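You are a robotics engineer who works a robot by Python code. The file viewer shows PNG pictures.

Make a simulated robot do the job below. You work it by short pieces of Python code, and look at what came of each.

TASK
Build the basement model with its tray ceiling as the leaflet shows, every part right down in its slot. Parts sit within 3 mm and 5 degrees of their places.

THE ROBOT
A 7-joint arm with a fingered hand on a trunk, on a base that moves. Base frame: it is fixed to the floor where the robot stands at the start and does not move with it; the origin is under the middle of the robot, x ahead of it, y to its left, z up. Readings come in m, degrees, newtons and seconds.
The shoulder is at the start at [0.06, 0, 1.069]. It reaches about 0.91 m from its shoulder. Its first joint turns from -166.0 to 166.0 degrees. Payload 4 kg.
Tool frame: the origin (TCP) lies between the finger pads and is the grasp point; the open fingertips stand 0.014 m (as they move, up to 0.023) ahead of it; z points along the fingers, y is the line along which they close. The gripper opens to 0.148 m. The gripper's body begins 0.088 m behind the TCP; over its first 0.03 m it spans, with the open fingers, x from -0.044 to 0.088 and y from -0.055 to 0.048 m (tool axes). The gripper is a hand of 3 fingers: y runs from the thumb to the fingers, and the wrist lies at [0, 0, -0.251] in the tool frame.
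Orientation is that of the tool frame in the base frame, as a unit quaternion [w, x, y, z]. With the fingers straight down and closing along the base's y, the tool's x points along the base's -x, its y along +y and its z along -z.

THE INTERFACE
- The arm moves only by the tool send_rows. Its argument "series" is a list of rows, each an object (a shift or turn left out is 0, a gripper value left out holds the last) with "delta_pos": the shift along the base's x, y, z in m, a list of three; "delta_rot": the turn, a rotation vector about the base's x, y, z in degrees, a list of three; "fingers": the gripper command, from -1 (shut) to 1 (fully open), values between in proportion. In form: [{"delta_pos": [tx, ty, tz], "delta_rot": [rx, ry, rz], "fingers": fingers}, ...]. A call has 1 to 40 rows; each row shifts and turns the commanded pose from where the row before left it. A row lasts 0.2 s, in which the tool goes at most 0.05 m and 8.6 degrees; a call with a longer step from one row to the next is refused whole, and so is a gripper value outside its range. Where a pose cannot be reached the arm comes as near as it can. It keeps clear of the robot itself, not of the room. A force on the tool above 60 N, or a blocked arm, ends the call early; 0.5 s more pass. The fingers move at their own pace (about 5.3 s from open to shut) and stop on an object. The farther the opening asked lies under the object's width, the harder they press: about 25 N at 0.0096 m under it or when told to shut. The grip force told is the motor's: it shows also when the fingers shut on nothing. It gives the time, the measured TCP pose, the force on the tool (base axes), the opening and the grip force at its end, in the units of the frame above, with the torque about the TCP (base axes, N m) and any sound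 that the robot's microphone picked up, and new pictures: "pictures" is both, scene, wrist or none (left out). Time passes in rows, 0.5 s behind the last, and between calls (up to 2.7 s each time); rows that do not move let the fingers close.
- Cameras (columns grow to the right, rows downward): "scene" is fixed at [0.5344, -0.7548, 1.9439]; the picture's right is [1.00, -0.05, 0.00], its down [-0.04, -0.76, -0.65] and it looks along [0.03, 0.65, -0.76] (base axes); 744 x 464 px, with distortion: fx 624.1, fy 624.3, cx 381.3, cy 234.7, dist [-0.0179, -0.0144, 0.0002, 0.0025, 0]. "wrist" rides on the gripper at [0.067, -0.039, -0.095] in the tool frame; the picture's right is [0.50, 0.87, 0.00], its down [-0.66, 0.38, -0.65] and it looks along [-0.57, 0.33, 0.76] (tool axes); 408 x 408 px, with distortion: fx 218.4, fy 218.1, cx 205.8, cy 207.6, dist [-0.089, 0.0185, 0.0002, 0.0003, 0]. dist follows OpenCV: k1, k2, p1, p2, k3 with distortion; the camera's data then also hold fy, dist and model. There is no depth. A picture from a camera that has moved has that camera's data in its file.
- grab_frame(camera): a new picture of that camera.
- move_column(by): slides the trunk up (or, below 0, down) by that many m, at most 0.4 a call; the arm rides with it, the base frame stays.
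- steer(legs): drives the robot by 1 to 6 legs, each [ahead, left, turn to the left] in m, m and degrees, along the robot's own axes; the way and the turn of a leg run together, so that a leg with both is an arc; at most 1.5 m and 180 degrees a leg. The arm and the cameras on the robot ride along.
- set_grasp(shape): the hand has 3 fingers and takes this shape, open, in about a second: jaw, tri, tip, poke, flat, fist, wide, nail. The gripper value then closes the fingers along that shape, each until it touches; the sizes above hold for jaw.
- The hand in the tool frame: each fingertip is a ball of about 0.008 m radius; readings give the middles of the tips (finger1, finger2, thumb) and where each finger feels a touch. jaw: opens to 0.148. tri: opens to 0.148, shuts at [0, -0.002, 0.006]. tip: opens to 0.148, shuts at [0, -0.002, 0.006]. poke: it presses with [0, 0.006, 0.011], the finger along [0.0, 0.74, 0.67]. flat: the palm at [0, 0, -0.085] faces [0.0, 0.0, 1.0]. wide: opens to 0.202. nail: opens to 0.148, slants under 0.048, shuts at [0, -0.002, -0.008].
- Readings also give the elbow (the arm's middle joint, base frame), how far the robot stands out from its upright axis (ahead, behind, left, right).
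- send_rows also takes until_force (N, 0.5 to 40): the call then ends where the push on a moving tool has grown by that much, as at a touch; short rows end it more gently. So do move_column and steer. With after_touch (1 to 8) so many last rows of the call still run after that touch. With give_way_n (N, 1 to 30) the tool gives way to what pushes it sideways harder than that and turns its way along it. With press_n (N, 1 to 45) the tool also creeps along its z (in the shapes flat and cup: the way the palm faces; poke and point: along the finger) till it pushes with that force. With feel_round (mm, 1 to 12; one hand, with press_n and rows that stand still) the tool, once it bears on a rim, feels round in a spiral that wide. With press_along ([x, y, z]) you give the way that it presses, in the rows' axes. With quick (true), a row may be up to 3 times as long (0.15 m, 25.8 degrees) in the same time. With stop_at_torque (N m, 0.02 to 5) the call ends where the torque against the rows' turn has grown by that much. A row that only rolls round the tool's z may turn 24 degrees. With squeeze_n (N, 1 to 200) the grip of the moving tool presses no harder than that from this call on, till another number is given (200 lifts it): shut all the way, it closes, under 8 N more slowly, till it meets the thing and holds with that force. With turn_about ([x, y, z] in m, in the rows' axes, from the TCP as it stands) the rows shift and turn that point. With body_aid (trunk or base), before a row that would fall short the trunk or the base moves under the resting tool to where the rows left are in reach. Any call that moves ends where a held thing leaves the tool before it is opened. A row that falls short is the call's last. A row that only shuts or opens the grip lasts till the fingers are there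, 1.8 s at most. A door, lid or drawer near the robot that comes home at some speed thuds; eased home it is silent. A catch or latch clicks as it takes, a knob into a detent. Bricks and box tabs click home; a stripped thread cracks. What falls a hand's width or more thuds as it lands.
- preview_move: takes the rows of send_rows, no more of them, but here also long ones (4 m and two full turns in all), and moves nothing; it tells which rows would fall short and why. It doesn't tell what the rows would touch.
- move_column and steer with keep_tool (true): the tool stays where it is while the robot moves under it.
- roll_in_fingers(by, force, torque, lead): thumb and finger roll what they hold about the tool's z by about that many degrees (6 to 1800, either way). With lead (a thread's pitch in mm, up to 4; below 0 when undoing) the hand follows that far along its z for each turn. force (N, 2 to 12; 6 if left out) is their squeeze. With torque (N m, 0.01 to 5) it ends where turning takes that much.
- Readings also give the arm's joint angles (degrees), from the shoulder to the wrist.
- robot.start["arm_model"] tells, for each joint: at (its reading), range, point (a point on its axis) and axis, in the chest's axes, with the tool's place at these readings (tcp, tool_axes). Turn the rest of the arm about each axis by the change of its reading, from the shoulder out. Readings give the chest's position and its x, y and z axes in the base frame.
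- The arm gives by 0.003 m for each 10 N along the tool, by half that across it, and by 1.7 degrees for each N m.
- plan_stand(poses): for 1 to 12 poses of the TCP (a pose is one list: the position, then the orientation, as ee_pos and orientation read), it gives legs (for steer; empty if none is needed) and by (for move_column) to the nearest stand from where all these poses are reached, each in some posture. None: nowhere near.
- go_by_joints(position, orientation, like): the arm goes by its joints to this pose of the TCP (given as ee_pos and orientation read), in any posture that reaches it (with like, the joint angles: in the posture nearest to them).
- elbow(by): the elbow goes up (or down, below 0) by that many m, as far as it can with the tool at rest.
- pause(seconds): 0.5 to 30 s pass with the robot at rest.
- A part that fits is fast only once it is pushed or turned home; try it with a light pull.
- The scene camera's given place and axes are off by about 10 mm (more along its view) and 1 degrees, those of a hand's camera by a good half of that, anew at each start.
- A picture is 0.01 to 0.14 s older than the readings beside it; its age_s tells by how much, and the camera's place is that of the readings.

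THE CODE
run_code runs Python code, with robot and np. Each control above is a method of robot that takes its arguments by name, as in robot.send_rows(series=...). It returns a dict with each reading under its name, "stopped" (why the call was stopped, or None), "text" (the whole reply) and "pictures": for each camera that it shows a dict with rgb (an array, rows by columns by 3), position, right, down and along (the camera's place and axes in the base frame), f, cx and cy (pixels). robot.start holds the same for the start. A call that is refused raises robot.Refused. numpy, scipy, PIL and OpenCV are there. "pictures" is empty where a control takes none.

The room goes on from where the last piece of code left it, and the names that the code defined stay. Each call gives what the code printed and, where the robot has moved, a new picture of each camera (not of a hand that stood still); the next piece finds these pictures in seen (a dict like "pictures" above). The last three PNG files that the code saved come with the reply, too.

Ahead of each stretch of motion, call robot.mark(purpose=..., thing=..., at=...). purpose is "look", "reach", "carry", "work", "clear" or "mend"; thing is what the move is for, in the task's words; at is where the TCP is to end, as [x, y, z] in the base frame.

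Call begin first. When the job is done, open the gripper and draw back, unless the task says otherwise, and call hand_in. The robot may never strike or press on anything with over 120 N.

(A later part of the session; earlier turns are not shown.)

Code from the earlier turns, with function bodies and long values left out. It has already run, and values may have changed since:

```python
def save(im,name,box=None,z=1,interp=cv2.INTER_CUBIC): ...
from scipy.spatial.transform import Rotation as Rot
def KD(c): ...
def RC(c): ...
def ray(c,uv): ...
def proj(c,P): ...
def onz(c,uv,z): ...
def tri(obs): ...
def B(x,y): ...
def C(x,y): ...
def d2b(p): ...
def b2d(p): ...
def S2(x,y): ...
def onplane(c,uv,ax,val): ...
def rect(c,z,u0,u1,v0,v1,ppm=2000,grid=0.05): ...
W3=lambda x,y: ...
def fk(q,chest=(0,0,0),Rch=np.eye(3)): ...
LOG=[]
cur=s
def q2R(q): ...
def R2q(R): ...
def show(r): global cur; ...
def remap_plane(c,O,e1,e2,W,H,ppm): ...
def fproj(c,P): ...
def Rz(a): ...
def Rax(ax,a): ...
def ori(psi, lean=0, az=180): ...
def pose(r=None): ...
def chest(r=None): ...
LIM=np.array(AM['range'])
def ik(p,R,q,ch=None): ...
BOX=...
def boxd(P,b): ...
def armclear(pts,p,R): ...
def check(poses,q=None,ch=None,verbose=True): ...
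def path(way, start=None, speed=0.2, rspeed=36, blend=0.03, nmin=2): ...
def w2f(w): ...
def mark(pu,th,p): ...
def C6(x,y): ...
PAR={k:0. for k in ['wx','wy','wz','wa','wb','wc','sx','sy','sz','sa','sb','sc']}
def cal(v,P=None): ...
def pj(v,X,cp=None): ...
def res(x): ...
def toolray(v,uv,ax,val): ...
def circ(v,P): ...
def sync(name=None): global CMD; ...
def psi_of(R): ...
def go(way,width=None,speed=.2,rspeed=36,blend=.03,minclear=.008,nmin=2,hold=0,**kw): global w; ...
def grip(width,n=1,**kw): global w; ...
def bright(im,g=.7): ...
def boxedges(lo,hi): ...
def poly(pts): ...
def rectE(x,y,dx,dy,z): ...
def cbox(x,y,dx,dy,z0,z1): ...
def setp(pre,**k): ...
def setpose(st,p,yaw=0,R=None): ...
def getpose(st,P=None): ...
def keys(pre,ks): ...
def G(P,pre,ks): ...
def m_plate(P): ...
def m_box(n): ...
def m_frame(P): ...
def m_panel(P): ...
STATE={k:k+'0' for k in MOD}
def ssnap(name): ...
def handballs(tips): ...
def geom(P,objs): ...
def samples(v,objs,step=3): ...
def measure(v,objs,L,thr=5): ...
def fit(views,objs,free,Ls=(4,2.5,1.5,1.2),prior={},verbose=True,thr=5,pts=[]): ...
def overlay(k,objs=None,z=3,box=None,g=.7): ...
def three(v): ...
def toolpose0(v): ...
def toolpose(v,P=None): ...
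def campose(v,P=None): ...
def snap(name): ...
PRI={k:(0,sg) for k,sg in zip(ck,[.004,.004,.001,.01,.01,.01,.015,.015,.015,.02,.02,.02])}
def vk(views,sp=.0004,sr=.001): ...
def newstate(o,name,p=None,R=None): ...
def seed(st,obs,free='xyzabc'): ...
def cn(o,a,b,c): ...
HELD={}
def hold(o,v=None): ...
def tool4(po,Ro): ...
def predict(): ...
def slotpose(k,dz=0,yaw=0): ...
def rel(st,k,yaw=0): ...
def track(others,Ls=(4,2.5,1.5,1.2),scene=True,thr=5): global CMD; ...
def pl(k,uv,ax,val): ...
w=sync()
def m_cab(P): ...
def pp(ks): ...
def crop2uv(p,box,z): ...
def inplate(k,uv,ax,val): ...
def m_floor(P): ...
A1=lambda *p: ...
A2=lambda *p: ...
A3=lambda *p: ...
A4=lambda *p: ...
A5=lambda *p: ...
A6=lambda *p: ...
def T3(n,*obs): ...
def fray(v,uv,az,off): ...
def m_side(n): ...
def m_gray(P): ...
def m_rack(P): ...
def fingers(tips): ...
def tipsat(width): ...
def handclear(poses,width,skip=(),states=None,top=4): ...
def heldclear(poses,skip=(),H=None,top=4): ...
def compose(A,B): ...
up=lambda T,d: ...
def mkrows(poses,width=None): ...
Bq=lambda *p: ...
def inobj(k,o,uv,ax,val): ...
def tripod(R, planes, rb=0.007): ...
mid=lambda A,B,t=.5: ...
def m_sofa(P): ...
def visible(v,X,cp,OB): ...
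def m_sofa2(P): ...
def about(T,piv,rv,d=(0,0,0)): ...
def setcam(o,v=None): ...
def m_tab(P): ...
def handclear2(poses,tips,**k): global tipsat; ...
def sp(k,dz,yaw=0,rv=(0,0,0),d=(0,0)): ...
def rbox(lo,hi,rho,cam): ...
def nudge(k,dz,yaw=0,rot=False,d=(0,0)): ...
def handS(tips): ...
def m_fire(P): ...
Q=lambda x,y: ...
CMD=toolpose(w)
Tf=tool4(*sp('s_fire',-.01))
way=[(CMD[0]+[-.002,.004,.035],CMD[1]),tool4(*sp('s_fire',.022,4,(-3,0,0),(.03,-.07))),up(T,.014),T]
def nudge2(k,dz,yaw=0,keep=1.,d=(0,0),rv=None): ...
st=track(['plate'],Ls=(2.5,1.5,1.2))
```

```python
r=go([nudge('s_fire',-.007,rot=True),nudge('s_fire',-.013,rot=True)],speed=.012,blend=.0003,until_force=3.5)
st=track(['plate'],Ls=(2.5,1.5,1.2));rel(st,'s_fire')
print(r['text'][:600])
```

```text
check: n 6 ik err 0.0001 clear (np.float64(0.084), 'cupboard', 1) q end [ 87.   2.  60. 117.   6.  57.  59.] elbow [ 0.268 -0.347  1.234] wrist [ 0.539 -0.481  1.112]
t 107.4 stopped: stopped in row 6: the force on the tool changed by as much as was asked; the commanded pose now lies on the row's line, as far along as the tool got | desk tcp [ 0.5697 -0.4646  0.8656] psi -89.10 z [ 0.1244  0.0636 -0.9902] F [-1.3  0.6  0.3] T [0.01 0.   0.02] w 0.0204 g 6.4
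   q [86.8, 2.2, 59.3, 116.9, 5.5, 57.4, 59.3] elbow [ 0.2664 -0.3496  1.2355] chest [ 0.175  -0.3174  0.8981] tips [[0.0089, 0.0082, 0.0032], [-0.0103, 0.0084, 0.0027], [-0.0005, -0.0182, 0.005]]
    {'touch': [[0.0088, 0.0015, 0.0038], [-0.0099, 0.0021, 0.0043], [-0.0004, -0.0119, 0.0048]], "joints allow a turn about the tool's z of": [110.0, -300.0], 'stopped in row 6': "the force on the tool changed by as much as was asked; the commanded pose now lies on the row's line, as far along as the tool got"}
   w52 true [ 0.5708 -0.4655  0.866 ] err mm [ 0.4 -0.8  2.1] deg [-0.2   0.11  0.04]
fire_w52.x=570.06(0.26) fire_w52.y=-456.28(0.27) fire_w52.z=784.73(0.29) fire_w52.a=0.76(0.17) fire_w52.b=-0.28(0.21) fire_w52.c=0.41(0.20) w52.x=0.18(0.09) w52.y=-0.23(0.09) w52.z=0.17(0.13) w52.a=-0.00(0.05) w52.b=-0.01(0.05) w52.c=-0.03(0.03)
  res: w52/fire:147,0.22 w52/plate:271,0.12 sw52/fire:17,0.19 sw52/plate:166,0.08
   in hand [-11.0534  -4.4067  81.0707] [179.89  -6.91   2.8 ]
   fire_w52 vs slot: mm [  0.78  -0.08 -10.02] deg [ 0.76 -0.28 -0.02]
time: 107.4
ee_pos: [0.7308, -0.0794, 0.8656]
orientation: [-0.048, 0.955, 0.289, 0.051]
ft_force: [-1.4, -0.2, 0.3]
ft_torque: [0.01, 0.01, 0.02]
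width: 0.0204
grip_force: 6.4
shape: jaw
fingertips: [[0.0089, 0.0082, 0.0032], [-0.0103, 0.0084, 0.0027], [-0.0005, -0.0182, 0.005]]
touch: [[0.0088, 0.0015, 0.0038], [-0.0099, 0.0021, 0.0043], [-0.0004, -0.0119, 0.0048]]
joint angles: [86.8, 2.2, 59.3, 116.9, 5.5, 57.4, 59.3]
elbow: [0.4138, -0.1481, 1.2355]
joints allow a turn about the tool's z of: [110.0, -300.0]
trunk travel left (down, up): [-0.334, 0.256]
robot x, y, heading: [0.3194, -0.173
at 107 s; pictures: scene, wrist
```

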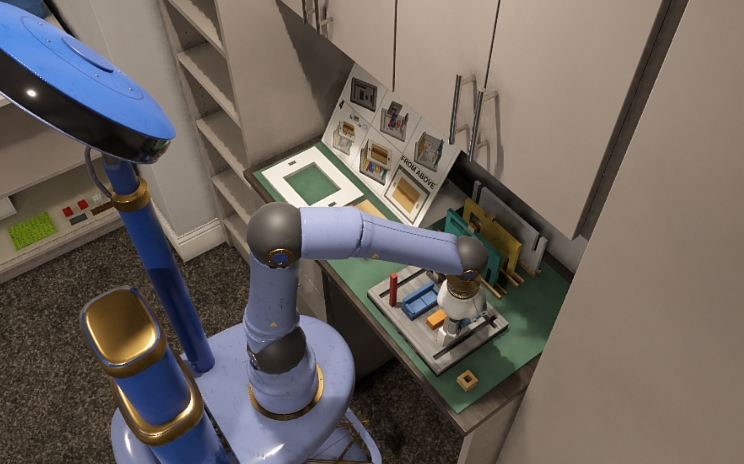

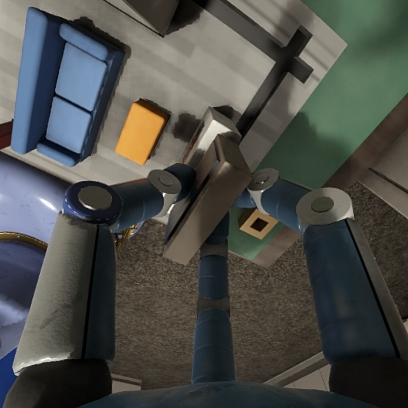

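```python
print(LIM.T)
for wd in (.016,.034):
    S=handS(tipsat(wd));print(wd,(S[np.abs(S[:,0])<1e-4]*1000).round(1))
print({k:round(v,4) for k,v in PAR.items() if k.startswith(('rack','cab.','gray','side','s_cab','s_post'))})
```

```text
[[-164.  -84. -147.    2. -164. -115. -172.]
 [ 164.  118.  147.  147.  164.  115.  172.]]
0.016 [[  -0.   -35.   -85.    12. ]
 [  -0.   -36.7  -79.1   11.9]
 [  -0.   -38.5  -73.3   11.9]
 [  -0.   -40.2  -67.4   11.8]
 [  -0.   -42.   -61.6   11.7]
 [  -0.   -43.7  -55.7   11.6]
 [  -0.   -45.4  -49.9   11.6]
 [  -0.   -47.2  -44.    11.5]
 [  -0.   -47.2  -44.    11.5]
 [  -0.   -45.   -39.8   11.2]
 [  -0.   -42.8  -35.6   10.9]
 [  -0.   -40.6  -31.4   10.6]
 [  -0.   -38.4  -27.1   10.4]
 [  -0.   -36.2  -22.9   10.1]
 [  -0.   -34.   -18.7    9.8]
 [  -0.   -31.9  -14.5    9.5]
 [  -0.   -31.9  -14.5    9.5]
 [  -0.   -29.6  -11.6    9.3]
 [  -0.   -27.3   -8.6    9.1]
 [  -0.   -25.1   -5.7    8.9]
 [  -0.   -22.8   -2.8    8.6]
 [  -0.   -20.5    0.1    8.4]
 [  -0.   -18.3    3.1    8.2]
 [  -0.   -16.     6.     8. ]
 [   0.     0.  -125.    38. ]
 [   0.    28.  -106.    20. ]
 [  -0.   -28.  -106.    20. ]]
0.034 [[  -0.   -35.   -85.    12. ]
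 [  -0.   -37.5  -79.1   11.9]
 [  -0.   -40.   -73.3   11.9]
 [  -0.   -42.5  -67.4   11.8]
 [  -0.   -45.   -61.6   11.7]
 [  -0.   -47.5  -55.7   11.6]
 [  -0.   -50.   -49.9   11.6]
 [  -0.   -52.5  -44.    11.5]
 [  -0.   -52.5  -44.    11.5]
 [  -0.   -50.6  -39.8   11.2]
 [  -0.   -48.7  -35.6   10.9]
 [  -0.   -46.8  -31.4   10.6]
 [  -0.   -44.9  -27.1   10.4]
 [  -0.   -43.   -22.9   10.1]
 [  -0.   -41.1  -18.7    9.8]
 [  -0.   -39.2  -14.5    9.5]
 [  -0.   -39.2  -14.5    9.5]
 [  -0.   -37.1  -11.6    9.3]
 [  -0.   -35.1   -8.6    9.1]
 [  -0.   -33.1   -5.7    8.9]
 [  -0.   -31.1   -2.8    8.6]
 [  -0.   -29.     0.1    8.4]
 [  -0.   -27.     3.1    8.2]
 [  -0.   -25.     6.     8. ]
 [   0.     0.  -125.    38. ]
 [   0.    28.  -106.    20. ]
 [  -0.   -28.  -106.    20. ]]
{'s_cab.x': 0.049, 's_cab.y': 0.034, 's_cab.dx': 0.023, 's_cab.dy': 0.101, 's_post.x': -0.074, 's_post.y': 0.062, 's_post.dx': 0.013, 's_post.dy': 0.013, 'cab.dx': 0.022, 'cab.dy': 0.0998, 'cab.h': 0.1062, 'cab.s': 0.0022, 'side.dx': 0.175, 'side.dy': 0.01, 'side.h': 0.1198, 'side.sx': 0.0677, 'side.sw': 0.0109, 'side.sh': 0.06, 'side.tx': -0.0074, 'side.tw': 0.0191, 'side.th': 0.0141, 'side.tt': 0.01, 'gray.dx': 0.01, 'gray.dy': 0.23, 'gray.h': 0.1192, 'gray.sy': 0.095, 'gray.sw': 0.0112, 'gray.sh': 0.059, 'gray0.x': 0.8468, 'gray0.y': -0.3181, 'gray0.z': 0.771, 'gray0.a': 0.0, 'gray0.b': -0.0004, 'gray0.c': 0.0072, 'rack0.x': 0.7365, 'rack0.y': -0.3205, 'rack0.z': 0.771, 'rack0.a': 0.0, 'rack0.b': 0.0, 'rack0.c': 0.0073}
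at 107 s; pictures: none, as the robot has not moved
```

```python
for l in LOG:
    if 'fingertips' in l and l['grip_force']>0.5:
        t=np.array(l['fingertips']);print(l['time'],'w',l['width'],'g',l['grip_force'],'r',(np.hypot(t[:,0],t[:,1])*1000).round(1),'z',(t[:,2]*1000).round(1),'F',np.round(l['ft_force'],1))
print([np.round(l['ft_force'][2],1) for l in LOG if l['grip_force']<=0.5])
print({k:round(v,4) for k,v in PAR.items() if k.startswith(('fire.','s_fire','yel.','teal.','holder','frame.','panel.'))})
```

```text
17.1 w 0.0216 g 14.7 r [ 8.3 12.  25.2] z [3.6 2.1 5.9] F [ 0.   0.5 -0.7]
21.9 w 0.0276 g 4.4 r [13.8 14.3 23.7] z [1.9 1.4 5.9] F [-0.8  0.4 -0.4]
23.4 w 0.0277 g 4.0 r [15.4 17.4 23.7] z [2.9 2.6 5.9] F [ 0.1  0.3 -0.7]
25.0 w 0.0278 g 3.8 r [16.1 17.4 22.8] z [3.6 2.6 6.2] F [ 0.3  0.3 -1.4]
30.3 w 0.0268 g 2.6 r [17.  18.2 24.8] z [3.9 3.9 6.8] F [-0.2 -0.2 -1.4]
31.6 w 0.0278 g 4.2 r [16.4 16.7 24.2] z [4.1 3.3 5.7] F [-0.1 -0.1 -0.1]
33.2 w 0.0275 g 3.2 r [17.5 19.3 22.8] z [4.5 3.6 6.1] F [-0.2 -0.7 -1. ]
34.6 w 0.0272 g 3.6 r [17.5 19.3 22.8] z [4.5 3.6 6.1] F [-0.2  0.3  0.1]
47.1 w 0.0413 g 17.4 r [27.5 24.5 17.5] z [3.9 3.6 0.8] F [ 0.3 -0.6  0.4]
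51.0 w 0.0413 g 18.8 r [26.6 24.9 16.7] z [4.1 3.  1.2] F [ 0.3  0.6 -0.7]
51.9 w 0.041 g 18.9 r [26.7 25.1 16.7] z [3.8 4.6 1.2] F [0.3 1.  1.1]
53.8 w 0.0404 g 19.1 r [26.8 24.8 16.7] z [3.7 3.7 1.2] F [0.5 2.3 0.8]
56.6 w 0.0406 g 18.2 r [26.1 26.3 16.7] z [3.8 3.  1.2] F [-0.4  0.8  1. ]
64.7 w 0.0312 g 9.8 r [13.5 12.7 23.6] z [0.5 0.9 5.4] F [ 0.1 -0.3  0.1]
67.4 w 0.0286 g 2.9 r [18.9 16.1 25.1] z [3.3 4.2 6.1] F [-1.  -0.2 -0.5]
69.1 w 0.0286 g 8.2 r [14.2 14.3 24. ] z [1.1 2.6 6.1] F [-0.4  0.6 -0.4]
70.3 w 0.0269 g 6.1 r [14.7 13.7 24.8] z [3.2 2.9 7. ] F [ 0.5 -0.8  0. ]
72.3 w 0.027 g 6.1 r [15.1 13.7 24.8] z [3.8 2.9 7. ] F [0.  0.1 0.4]
86.3 w 0.0096 g 6.2 r [14.7 12.6 10.4] z [6.2 5.8 5.3] F [ 0.   0.3 -0.5]
89.2 w 0.0095 g 5.7 r [14.  12.6 10.4] z [4.1 5.8 5.3] F [ 0.2  0.4 -0.1]
90.2 w 0.0092 g 5.9 r [14.2 12.6 10.4] z [4.8 5.8 5.3] F [ 0.2  0.3 -0.1]
91.5 w 0.0097 g 6.3 r [14.2 13.5 10.4] z [4.8 5.7 5.3] F [0.9 0.  0.7]
93.5 w 0.0092 g 6.1 r [15.1 13.5 10.4] z [6.2 5.7 5.3] F [0.6 0.6 1.9]
101.2 w 0.0202 g 6.1 r [11.7 13.4 18.1] z [4.3 3.4 5.6] F [-0.1  0.6  0.1]
103.4 w 0.0203 g 5.8 r [12.9 13.3 18.1] z [4.3 2.7 5.6] F [-0.2  0.9 -0.9]
104.3 w 0.0203 g 6.6 r [12.9 13.3 18.1] z [4.3 2.7 5.6] F [ 0.7  0.4 -0.8]
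105.5 w 0.0203 g 6.2 r [12.9 13.3 18.1] z [4.3 2.7 5.6] F [-0.4 -0.2 -1.4]
107.4 w 0.0204 g 6.4 r [12.1 13.3 18.2] z [3.2 2.7 5. ] F [-1.4 -0.2  0.3]
[np.float64(-0.6), np.float64(-1.0), np.float64(0.0), np.float64(0.3), np.float64(-0.5), np.float64(0.0), np.float64(-0.2), np.float64(-0.8), np.float64(-0.2), np.float64(0.0), np.float64(-0.4), np.float64(-0.2), np.float64(0.1), np.float64(0.3), np.float64(-0.3), np.float64(0.9), np.float64(0.9), np.float64(-0.1), np.float64(2.5), np.float64(0.3), np.float64(-0.9), np.float64(0.0), np.float64(-0.4), np.float64(0.3)]
{'s_fire.x': -0.02, 's_fire.y': -0.075, 's_fire.dx': 0.071, 's_fire.dy': 0.021, 'frame.dx': 0.17, 'frame.dy': 0.2304, 'frame.h': 0.0113, 'frame.ix': 0.0, 'frame.iy': -0.0001, 'frame.idx': 0.0998, 'frame.idy': 0.1297, 'frame.hLx': 0.0, 'frame.hLy': 0.0947, 'frame.hRx': 0.0, 'frame.hRy': -0.0948, 'frame.hdx': 0.021, 'frame.hdy': 0.0107, 'panel.dx': 0.1201, 'panel.dy': 0.1502, 'panel.h': 0.004, 'panel.bdx': 0.0151, 'panel.bdy': 0.1403, 'panel.bh': 0.0194, 'fire.dx': 0.0699, 'fire.dy': 0.0196, 'fire.h': 0.1037, 'fire.hm': 0.0582, 'fire.tx': 0.0597, 'fire.ty': 0.014, 'fire.oy': -0.0032, 'holder.dx': 0.0299, 'holder.dy': 0.0298, 'holder.h': 0.0177, 'holder0.x': 0.5331, 'holder0.y': -0.5504, 'holder0.z': 0.771, 'holder0.a': 0.0, 'holder0.b': 0.0, 'holder0.c': 0.0058, 'teal.x0': -0.0728, 'teal.x1': 0.0375, 'teal.z0': 0.0879, 'teal.z1': 0.1079, 'yel.x0': -0.0646, 'yel.x1': -0.0265, 'yel.z0': 0.012, 'yel.z1': 0.0981, 'fire.mx': 0.07, 'fire.my': 0.0197, 'fire.mo': 0.0003, 'fire.mt': 0.004}
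at 107 s; pictures: none, as the robot has not moved
```

```python
newstate('fire','fireF',*slotpose('s_fire',-.01))
pg,Rg=getpose('gray0')
RG=ori(-60+.4,3,180);tip=pg+Rg@[-.004,0,.1192-.0085];TG=(tip-RG@[0,0,.006],RG)
print(TG[0])
p0,Rc=CMD
HG=(TG[0]+[-.001,0,.024],ori(-60,6,180))
way=[(p0+[-.003,-.002,.042],Rc),([.63,-.45,.922],ori(-82,16)),([.80,-.37,.922],ori(-65,14)),HG]
ps=path(way,speed=.15,blend=.012);c,e,q=check(ps);handclear(ps,.038,top=7)
c,e,q=check([HG,TG],q=q);handclear([HG,TG],.038,top=6)
Hg=dict(o='gray',p=(pg-TG[0])@RG,R=RG.T@Rg)
def wallpose(u,v,z,yaw,pitch=0,H=None):
    # u,v,z: TCP; wall yawed, then pitched with its top toward the robot
    H=H or HELD;Ro=Rax([0,-1,0],pitch)@Rz(yaw);return np.array([u,v,z]),Ro@H['R'].T
wy=[wallpose(*a,H=Hg) for a in [(.843,-.318,.908,.4,0),(.838,-.39,.916,-4,7),(.828,-.47,.918,-26,10),(.785,-.512,.918,-52,10),(.625,-.52,.921,-52,10),(.645,-.465,.921,-24,8),(.668,-.41,.921,-7,5),(.662,-.381,.920,.4,2)]]
ps=path(wy,start=TG,speed=.12,blend=.015);c,e,q=check(ps,q=q);handclear(ps,.016,skip=('gray',),top=5);heldclear(ps[3:],H=Hg,top=9)
```

```text
[ 0.8425 -0.3181  0.8877]
check: n 14 ik err 0.0001 clear (np.float64(0.005), 'cupboard', 9) q end [ 19.  50.  52.  46. -39.  90.  75.] elbow [ 0.502 -0.38   1.097] wrist [ 0.815 -0.318  1.161]
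   hand clear mm [('fire', (4.1, 0, 71)), ('yel', (4.2, 11, 70)), ('gray', (11.2, 13, 71)), ('teal', (13.7, 8, 47)), ('back', (19.9, 13)), ('cab', (22.7, 5, 71)), ('tab', (53.2, 0, 71))]
check: n 2 ik err 0.0000 clear (np.float64(0.021), 'cupboard', 0) q end [ 18.  53.  51.  43. -39.  92.  74.] elbow [ 0.514 -0.376  1.081] wrist [ 0.829 -0.318  1.138]
   hand clear mm [('gray', (4.5, 1, 71)), ('back', (16.4, 1)), ('yel', (17.1, 1, 63)), ('teal', (68.8, 1, 59)), ('rack', (91.1, 1, 71)), ('mat', (102.0, 1))]
check: n 27 ik err 0.0000 clear (np.float64(0.008), 'cupboard', 26) q end [ 64.  19.  67.  97. -18.  71.  67.] elbow [ 0.319 -0.41   1.213] wrist [ 0.64  -0.381  1.17 ]
   hand clear mm [('cab', (15.2, 26, 71)), ('yel', (23.0, 0, 63)), ('back', (23.0, 0)), ('fire', (34.1, 21, 46)), ('teal', (48.6, 24, 22))]
   held clear mm [('teal', (5.1, 17)), ('plate', (7.9, 19)), ('cab', (14.5, 23)), ('back', (15.9, 5)), ('rack', (16.2, 0)), ('wallR', (22.8, 12)), ('holder', (27.1, 15)), ('yel', (37.0, 11)), ('fire', (50.9, 18))]
at 107 s; pictures: none, as the robot has not moved
```

```python
way=[(p0+[-.002,-.001,.046],Rc),([.62,-.45,.926],ori(-82,22)),([.78,-.385,.926],ori(-68,26)),([.828,-.35,.922],ori(-62,16)),HG]
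ps=path(way,speed=.15,blend=.012);c,e,q=check(ps);handclear(ps,.038,top=7)
if c>.012:
    mark('clear','fireplace',way[0][0]);r=grip(.038,n=0)
    p0,Rc=CMD;way[0]=(p0+[-.002,-.001,.046],Rc)
    print(r['fingertips'])
```

```text
check: n 15 ik err 0.0001 clear (np.float64(0.009), 'cupboard', 11) q end [ 19.  50.  50.  46. -37.  90.  75.] elbow [ 0.501 -0.378  1.098] wrist [ 0.815 -0.318  1.161]
   hand clear mm [('fire', (4.3, 0, 71)), ('yel', (10.2, 11, 70)), ('gray', (11.2, 14, 71)), ('teal', (15.4, 9, 47)), ('back', (19.9, 14)), ('cab', (22.9, 5, 71)), ('tab', (53.2, 0, 71))]
at 107 s; pictures: none, as the robot has not moved
```

```python
q=cur['joint angles']
for i,(p,R) in enumerate(ps):
    q,e,pts=ik(p,R,q);print(i,p.round(3),np.degrees(np.arccos(-R[2,2])).round(0),pts[3].round(3),pts[4].round(3),pts[5].round(3),pts[6].round(3),round(armclear(pts,p,R)[0],3))
```

```text
0 [ 0.571 -0.466  0.876] 8.0 [ 0.268 -0.341  1.235] [ 0.364 -0.391  1.221] [ 0.539 -0.482  1.124] [ 0.548 -0.477  1.054] 0.078
1 [ 0.57  -0.466  0.902] 8.0 [ 0.266 -0.325  1.235] [ 0.362 -0.379  1.231] [ 0.538 -0.482  1.15 ] [ 0.547 -0.478  1.081] 0.058
2 [ 0.582 -0.462  0.916] 11.0 [ 0.265 -0.306  1.235] [ 0.36  -0.362  1.235] [ 0.534 -0.473  1.162] [ 0.548 -0.47   1.093] 0.053
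3 [ 0.603 -0.456  0.921] 17.0 [ 0.264 -0.287  1.234] [ 0.357 -0.344  1.234] [ 0.53  -0.46   1.161] [ 0.55  -0.459  1.094] 0.057
4 [ 0.625 -0.448  0.926] 22.0 [ 0.262 -0.282  1.234] [ 0.357 -0.336  1.233] [ 0.532 -0.448  1.158] [ 0.558 -0.448  1.093] 0.057
5 [ 0.652 -0.437  0.926] 23.0 [ 0.267 -0.307  1.235] [ 0.367 -0.351  1.234] [ 0.555 -0.437  1.157] [ 0.582 -0.437  1.093] 0.042
6 [ 0.679 -0.426  0.926] 23.0 [ 0.273 -0.349  1.233] [ 0.379 -0.377  1.232] [ 0.579 -0.426  1.156] [ 0.607 -0.426  1.092] 0.031
7 [ 0.706 -0.415  0.926] 24.0 [ 0.287 -0.385  1.226] [ 0.396 -0.399  1.226] [ 0.604 -0.415  1.155] [ 0.632 -0.415  1.091] 0.027
8 [ 0.733 -0.404  0.926] 25.0 [ 0.309 -0.405  1.217] [ 0.418 -0.411  1.219] [ 0.628 -0.404  1.153] [ 0.657 -0.404  1.09 ] 0.023
9 [ 0.76  -0.393  0.926] 26.0 [ 0.332 -0.417  1.207] [ 0.442 -0.416  1.212] [ 0.652 -0.393  1.152] [ 0.682 -0.393  1.089] 0.019
10 [ 0.786 -0.38   0.925] 25.0 [ 0.362 -0.425  1.193] [ 0.471 -0.419  1.203] [ 0.682 -0.381  1.153] [ 0.711 -0.38   1.09 ] 0.013
11 [ 0.81  -0.363  0.924] 20.0 [ 0.405 -0.425  1.17 ] [ 0.513 -0.416  1.189] [ 0.725 -0.364  1.159] [ 0.749 -0.364  1.094] 0.009
12 [ 0.83  -0.345  0.92 ] 14.0 [ 0.45  -0.413  1.142] [ 0.556 -0.404  1.17 ] [ 0.767 -0.345  1.163] [ 0.785 -0.345  1.095] 0.016
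13 [ 0.838 -0.325  0.914] 8.0 [ 0.488 -0.39   1.112] [ 0.591 -0.383  1.148] [ 0.803 -0.325  1.162] [ 0.813 -0.325  1.093] 0.02
14 [ 0.841 -0.318  0.912] 6.0 [ 0.501 -0.378  1.098] [ 0.604 -0.373  1.138] [ 0.815 -0.318  1.161] [ 0.823 -0.318  1.091] 0.021
at 107 s; pictures: none, as the robot has not moved
```

```python
def wayG():
    p0,Rc=CMD
    return [(p0+[-.002,-.001,.046],Rc),([.62,-.45,.926],ori(-82,24)),([.785,-.385,.927],ori(-68,33)),([.835,-.345,.919],ori(-62,19)),HG]
ps=path(wayG(),speed=.15,blend=.012);c,e,q=check(ps);handclear(ps,.037,top=7)
if c>.012:
    mark('clear','fireplace',wayG()[0][0]);r=grip(.037,n=0)
    mark('reach','grey back wall',TG[0]);r=go(wayG(),speed=.15,blend=.012)
    ssnap('s'+w['name'])
    save(overlay(w['name'],['gray','yel','teal','plate'],z=3),'a.png')
```

```text
check: n 16 ik err 0.0001 clear (np.float64(0.012), 'cupboard', 12) q end [ 19.  49.  48.  46. -36.  90.  74.] elbow [ 0.501 -0.376  1.1  ] wrist [ 0.815 -0.318  1.161]
   hand clear mm [('fire', (3.8, 0, 71)), ('gray', (11.0, 15, 71)), ('yel', (11.5, 12, 68)), ('teal', (15.5, 9, 47)), ('back', (20.3, 15)), ('cab', (24.7, 5, 71)), ('tab', (53.3, 0, 71))]
at 107 s; pictures: none, as the robot has not moved
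```

```python
mark('clear','fireplace',wayG()[0][0]);r=grip(.037,n=0)
mark('reach','grey back wall',TG[0]);r=go(wayG(),speed=.15,blend=.012)
ssnap('s'+w['name'])
save(overlay(w['name'],['gray','yel','teal','plate'],z=3),'a.png')
save(overlay('s'+w['name'],['fire','plate','cab','post','gray','yel','teal'],z=4,box=(350,160,590,400)),'b.png')
```

```text
t 108.8 stopped: None | desk tcp [ 0.5697 -0.4647  0.8655] psi -89.11 z [ 0.1257  0.0612 -0.9902] F [0.6 0.2 0.1] T [-0.03 -0.01  0.03] w 0.0361 g 0.0
   q [86.8, 2.2, 59.3, 116.9, 5.4, 57.4, 59.3] elbow [ 0.2664 -0.3496  1.2355] chest [ 0.175  -0.3174  0.8981] tips [[0.0224, 0.0133, 0.0059], [-0.0225, 0.013, 0.0063], [-0.0004, -0.0258, 0.0065]]
    {'mean force': [-0.09, -0.09, 0.13], "joints allow a turn about the tool's z of": [110.0, -300.0]}
   w53 true [ 0.5708 -0.4656  0.8659]
check: n 16 ik err 0.0001 clear (np.float64(0.012), 'cupboard', 12) q end [ 19.  49.  48.  46. -36.  90.  74.] elbow [ 0.501 -0.376  1.1  ] wrist [ 0.815 -0.318  1.161]
t 112.5 stopped: None | desk tcp [ 0.8409 -0.3183  0.9104] psi -60.13 z [ 0.1     0.0054 -0.995 ] F [-0.   0.4 -0.5] T [-0.    0.01  0.02] w 0.0365 g 0.1
   q [17.4, 48.6, 44.8, 45.4, -33.1, 89.4, 73.1] elbow [ 0.499  -0.3718  1.103 ] chest [ 0.175  -0.3174  0.898 ] tips [[0.0229, 0.0124, 0.0062], [-0.0231, 0.0125, 0.0055], [-0.0004, -0.0258, 0.0065]]
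    {"joints allow a turn about the tool's z of": [110.0, -250.0]}
   w54 true [ 0.8412 -0.3174  0.9107] err mm [-0.3  0.8 -1. ] deg [0.25 0.31 0.02]
at 112 s; pictures: scene, wrist, a.png, b.png
```

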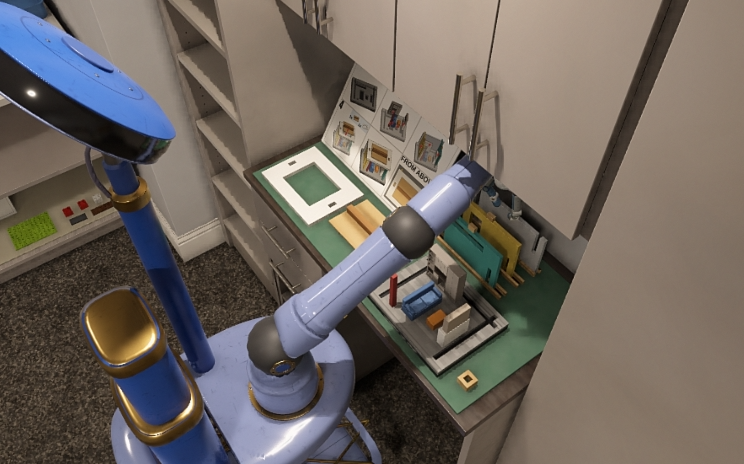

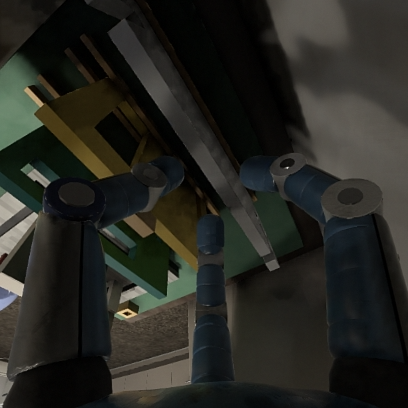

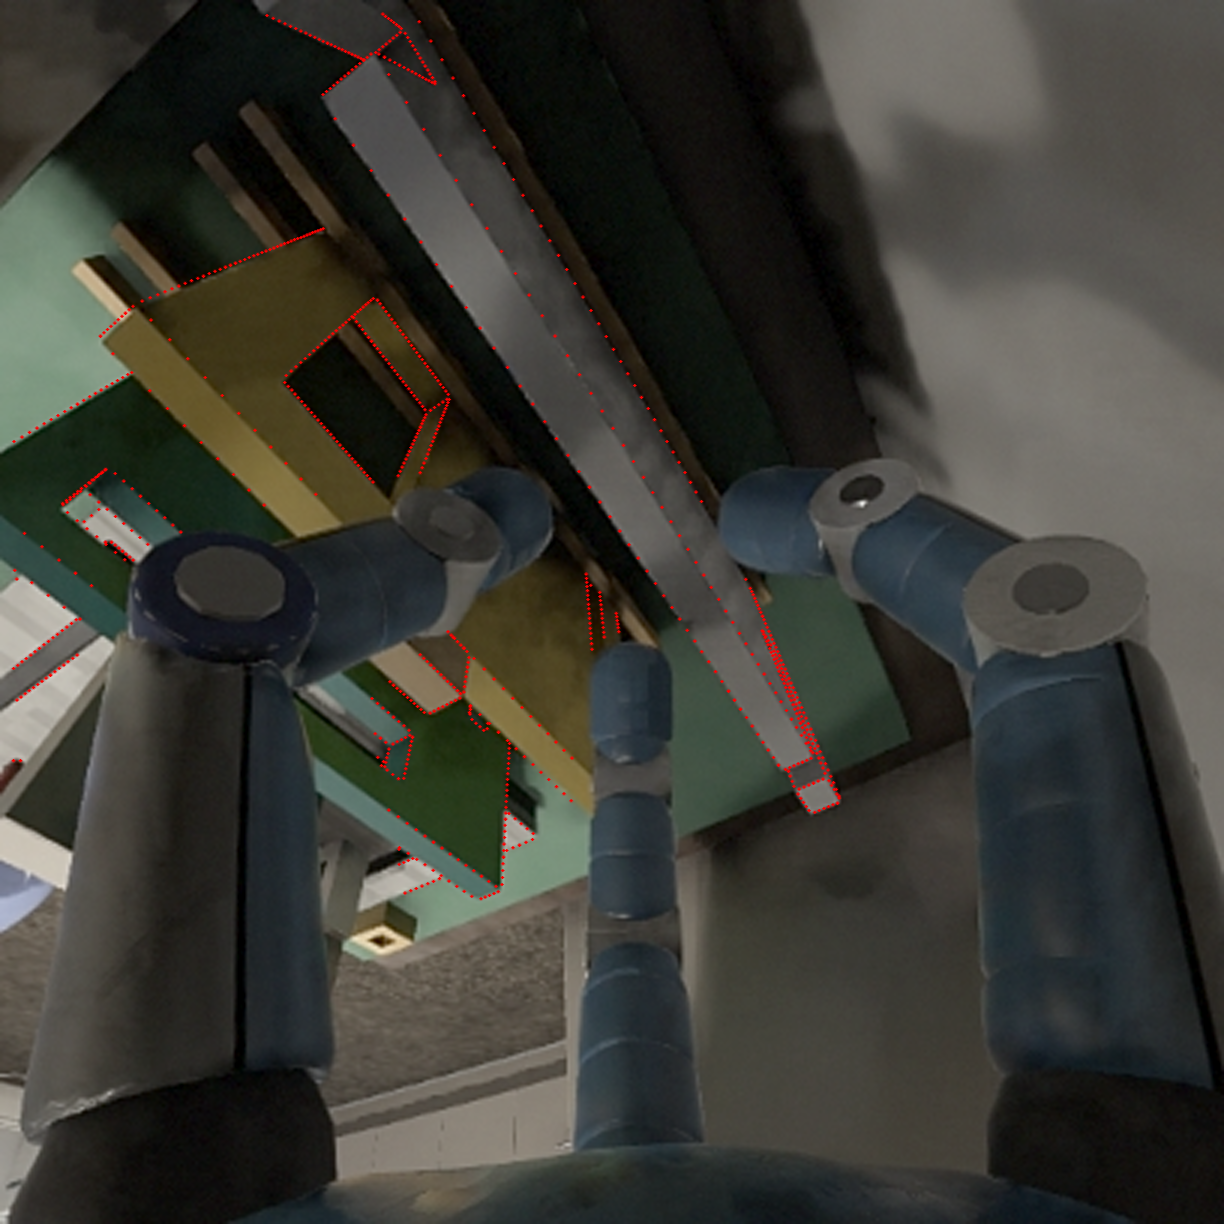

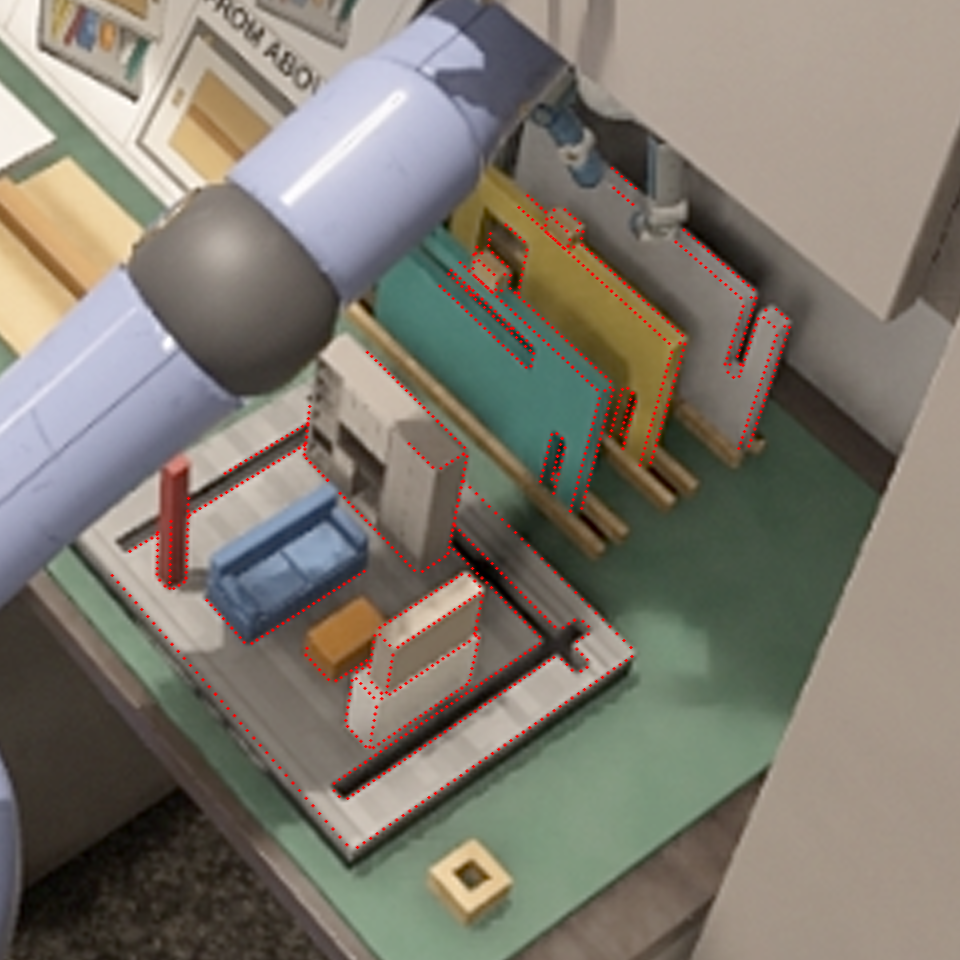

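```python
n=w['name']
fit([n,'s'+n],['gray','yel','teal','plate'],vk([n]),Ls=(2.5,1.5,1.2),prior=PRI,thr=3)
CMD=toolpose(w)
for uv in [(700,850),(850,790),(970,738),(905,738),(790,100),(880,440),(760,0),(690,200)]:
    print(uv,pl(n,(np.array(uv)+.5)/3-.5,2,.769).round(3))
print(pl('s'+n,(350+790/4,160+370/4),2,.769),pl('s'+n,(350+885/4,160+455/4),2,.769))
save(bright(w['rgb'],.45),'a.png',z=3)
```

```text
w54.x=0.27(0.06) w54.y=0.38(0.10) w54.z=0.21(0.10) w54.a=-0.06(0.04) w54.b=-0.01(0.03) w54.c=0.01(0.03)
  res: w54/gray:179,0.22 w54/yel:182,0.23 w54/teal:117,0.18 w54/plate:44,0.19 sw54/gray:49,0.16 sw54/yel:69,0.17 sw54/teal:73,0.10 sw54/plate:189,0.09
(700, 850) [ 0.744 -0.612  0.769]
(850, 790) [ 0.847 -0.612  0.769]
(970, 738) [ 0.924 -0.611  0.769]
(905, 738) [ 0.89  -0.585  0.769]
(790, 100) [ 0.936 -0.276  0.769]
(880, 440) [ 0.927 -0.399  0.769]
(760, 0) [ 0.937 -0.25   0.769]
(690, 200) [ 0.897 -0.285  0.769]
[ 0.9181 -0.4059  0.769 ] [ 0.9176 -0.4836  0.769 ]
at 112 s; pictures: a.png
```

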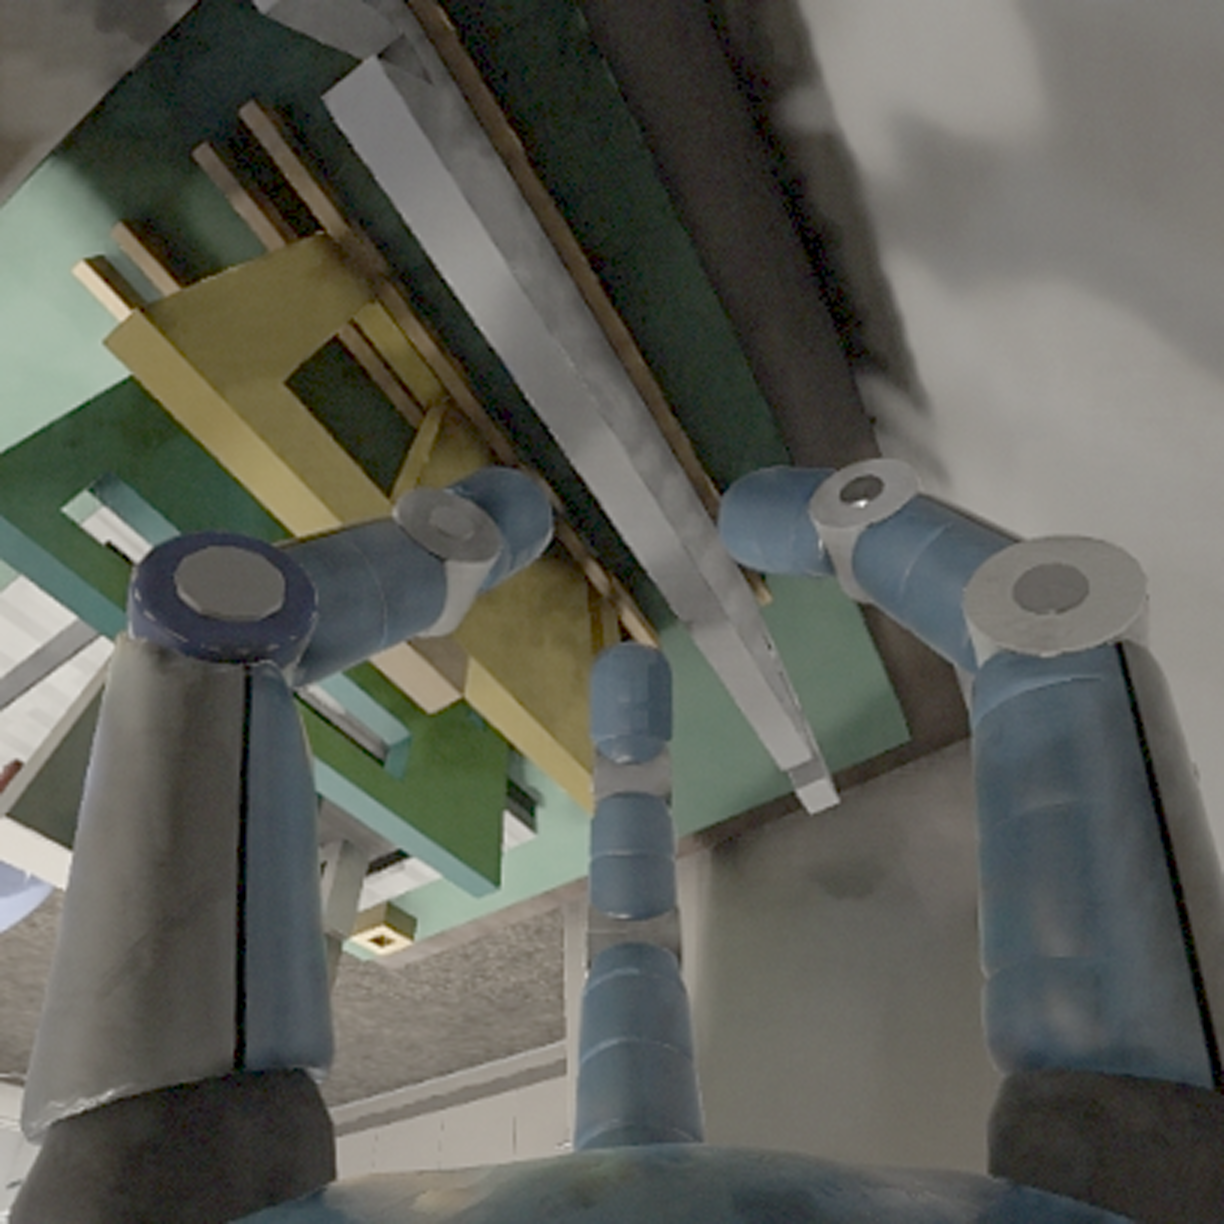

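```python
BOX['wallR']=([0.61,-1.5,0],[1.2,-.612,2.4]);BOX['back']=([.918,-1,0],[1.2,1,2.4])
r=go([TG],speed=.06,blend=.002)
n=w['name'];fit([n],['gray','yel','teal','plate'],vk([n]),Ls=(2.5,1.5,1.2),prior=PRI,thr=3);CMD=toolpose(w)
tp=CMD[0]+np.array(r['fingertips'])@CMD[1].T;print(((tp-pg)@Rg*1000).round(1),(CMD[0]-TG[0])*1000)
```

```text
check: n 4 ik err 0.0000 clear (np.float64(0.02), 'back', 3) q end [ 16.  52.  44.  43. -34.  91.  72.] elbow [ 0.512 -0.369  1.086] wrist [ 0.829 -0.318  1.138]
t 113.6 stopped: None | desk tcp [ 0.842  -0.3188  0.8881] psi -59.64 z [ 0.058   0.0007 -0.9983] F [-1.2 -0.4  0.2] T [-0.02 -0.02  0.02] w 0.0365 g 0.1
   q [16.5, 51.0, 43.7, 44.5, -33.3, 89.9, 72.4] elbow [ 0.509  -0.3715  1.0899] chest [ 0.1752 -0.3174  0.898 ] tips [[0.0229, 0.0124, 0.0062], [-0.0231, 0.0125, 0.0055], [-0.0004, -0.0258, 0.0065]]
    {"joints allow a turn about the tool's z of": [110.0, -250.0]}
   w55 true [ 0.8422 -0.3179  0.8879] err mm [-0.3  0.2  0.2] deg [-0.   -0.35  0.01]
w55.x=0.58(0.06) w55.y=-0.14(0.08) w55.z=-0.34(0.10) w55.a=-0.01(0.04) w55.b=0.05(0.04) w55.c=0.02(0.03)
  res: w55/gray:146,0.29 w55/yel:195,0.25 w55/teal:66,0.25 w55/plate:23,0.15
[[ 22.3   0.8 111.8]
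 [-17.4 -22.3 110.3]
 [-16.9  22.2 109.3]] [ 0.3117  0.0895 -0.1446]
at 114 s; pictures: scene, wrist
```

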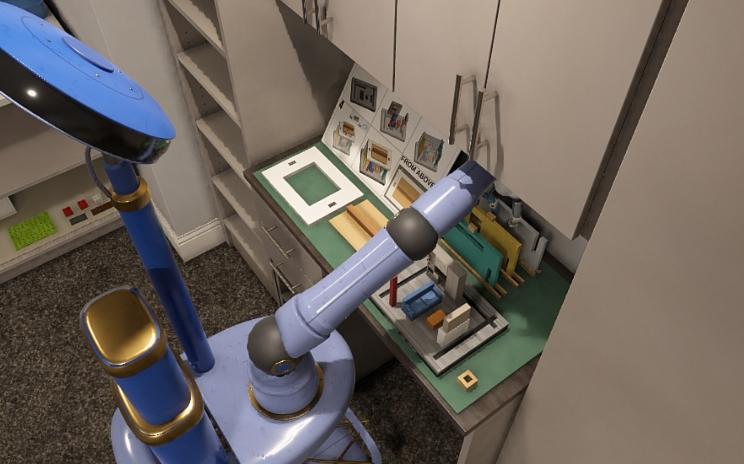

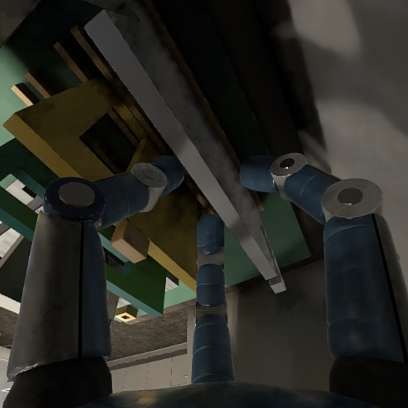

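```python
r=grip(.004,n=3,squeeze_n=6)
hold('gray')
st=track(['yel','teal','plate'],Ls=(4,2.5,1.5,1.2),thr=3)
po,Ro=getpose(st);tp=CMD[0]+np.array(r['fingertips'])@CMD[1].T;print(((tp-po)@Ro*1000).round(1))
save(overlay(w['name'],['gray','yel','teal'],z=3,g=.5),'a.png')
```

```text
t 115.6 stopped: None | desk tcp [ 0.842  -0.3185  0.8882] psi -59.64 z [ 0.058   0.0007 -0.9983] F [0.4 0.3 0. ] T [ 0.02  0.01 -0.02] w 0.0116 g 5.7
   q [16.5, 51.0, 43.8, 44.5, -33.3, 89.9, 72.3] elbow [ 0.509  -0.3715  1.0899] chest [ 0.1751 -0.3174  0.898 ] tips [[0.0133, 0.0088, 0.0059], [-0.0069, 0.002, 0.0036], [0.0, -0.0101, 0.0054]]
    {'mean force': [0.09, -0.01, 0.03], 'touch': [[0.0087, 0.0063, 0.0045], [-0.0024, 0.0046, 0.0041], [0.0038, -0.0068, 0.0042]], "joints allow a turn about the tool's z of": [110.0, -250.0]}
   w56 true [ 0.8421 -0.3174  0.888 ]
   in hand [ -2.2539  -0.4674 117.0585] [149.89  -2.89  -1.67]
gray_w56.x=846.95(0.43) gray_w56.y=-318.47(0.34) gray_w56.z=770.79(0.38) gray_w56.a=-0.47(0.25) gray_w56.b=0.90(0.23) gray_w56.c=-0.06(0.08) w56.x=0.69(0.11) w56.y=-0.08(0.08) w56.z=-0.32(0.13) w56.a=-0.07(0.05) w56.b=0.04(0.04) w56.c=0.04(0.04)
  res: w56/gray:119,0.24 w56/yel:172,0.22 w56/teal:96,0.26 w56/plate:38,0.15 sw56/gray:50,0.13 sw56/yel:61,0.18 sw56/teal:69,0.09 sw56/plate:178,0.09
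   in hand [ -2.7305  -0.5944 116.927 ] [149.36  -3.85  -1.76]
[[ 10.4  -0.8 112.1]
 [-10.6  -5.2 112.8]
 [-10.7   8.7 111.1]]
at 116 s; pictures: scene, wrist, a.png
```

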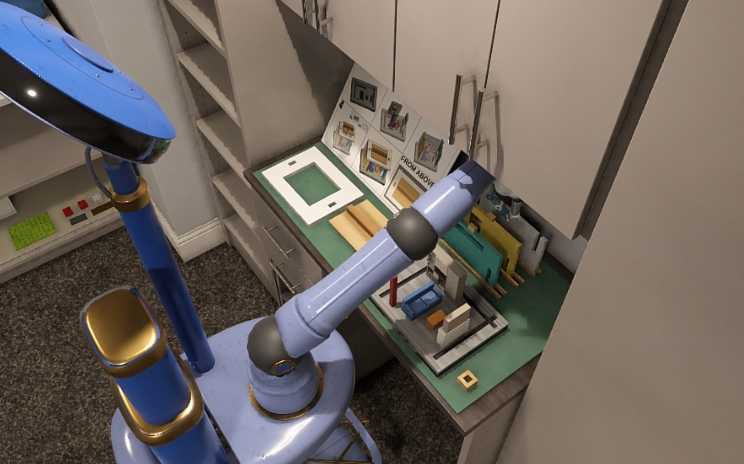

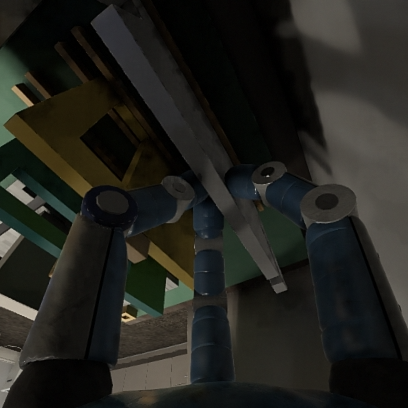

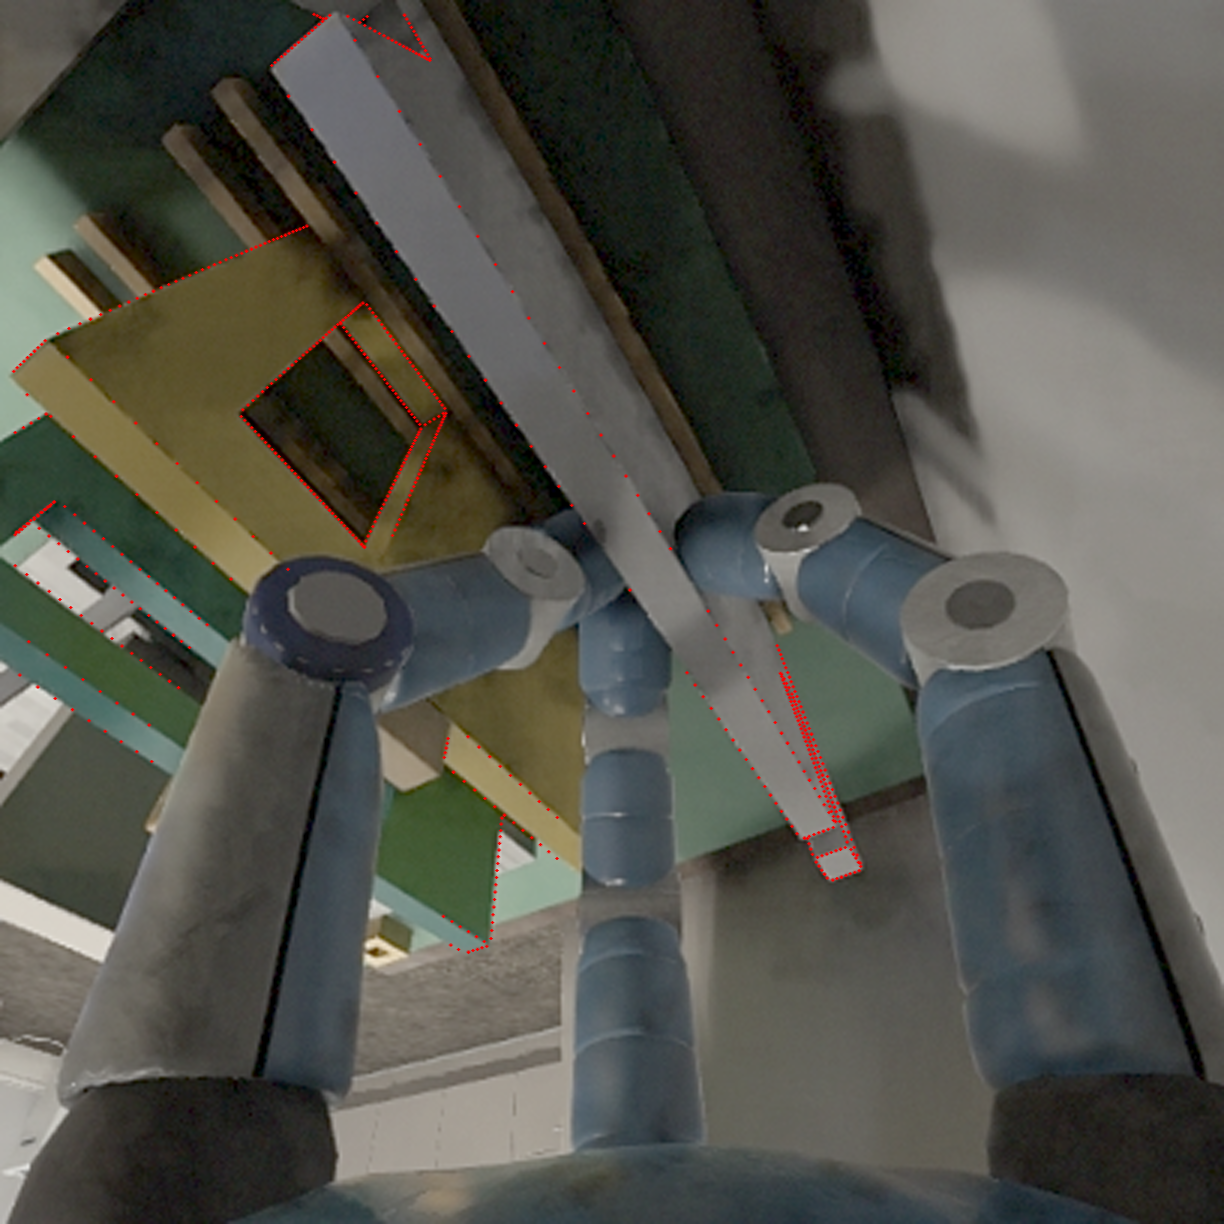

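```python
mark('carry','grey back wall',tool4(*slotpose('s_back',-.006))[0])
r=go([up(CMD,.022)],speed=.04,blend=.002,hold=2)
st=track(['yel','teal','plate'],Ls=(6,4,2.5,1.5,1.2),thr=3)
def tipsin(st):
    po,Ro=getpose(st);tp=CMD[0]+np.array(cur['fingertips'])@CMD[1].T;print('   tips in part',((tp-po)@Ro*1000).round(1).tolist())
tipsin(st)
save(overlay(w['name'],['gray','yel','teal'],z=3,g=.5),'a.png')
save(overlay('s'+w['name'],['gray'],z=6,box=(440,160,590,310)),'b.png')
```

```text
check: n 7 ik err 0.0001 clear (np.float64(0.02), 'back', 0) q end [ 14.  52.  43.  38. -34.  95.  71.] elbow [ 0.514 -0.36   1.085] wrist [ 0.828 -0.317  1.16 ]
t 117.1 stopped: None | desk tcp [ 0.8414 -0.319   0.9103] psi -59.64 z [ 0.058   0.0007 -0.9983] F [-0.3  0.3 -0.7] T [-0.01 -0.01  0.03] w 0.011 g 5.9
   q [14.4, 51.6, 43.1, 38.2, -33.3, 94.5, 70.7] elbow [ 0.5128 -0.3605  1.0872] chest [ 0.1752 -0.3173  0.898 ] tips [[0.0133, 0.0088, 0.0059], [-0.0076, 0.0026, 0.0034], [0.0, -0.0101, 0.0054]]
    {'mean force': [-0.5, -0.07, -0.82], 'touch': [[0.0106, 0.0057, 0.0051], [-0.0021, 0.0034, 0.0046], [0.004, -0.0067, 0.0058]], "joints allow a turn about the tool's z of": [110.0, -250.0]}
   w57 true [ 0.8422 -0.3185  0.9102] err mm [-0.7 -1.   0.5] deg [ 0.08  0.02 -0.1 ]
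gray_w57.x=846.76(0.16) gray_w57.y=-319.16(0.33) gray_w57.z=793.40(0.35) gray_w57.a=-0.40(0.23) gray_w57.b=1.28(0.08) gray_w57.c=-0.49(0.07) w57.x=1.06(0.12) w57.y=0.38(0.09) w57.z=0.08(0.15) w57.a=-0.07(0.05) w57.b=0.04(0.04) w57.c=0.07(0.04)
  res: w57/gray:148,0.15 w57/yel:154,0.22 w57/teal:118,0.19 w57/plate:50,0.16 sw57/gray:57,0.14 sw57/yel:67,0.18 sw57/teal:73,0.11 sw57/plate:191,0.09
   in hand [ -3.2081  -0.7237 116.8365] [148.96  -4.11  -1.99]
   tips in part [[10.2, -0.5, 112.1], [-11.0, -5.9, 112.9], [-10.9, 8.9, 111.0]]
at 117 s; pictures: scene, wrist, a.png, b.png
```

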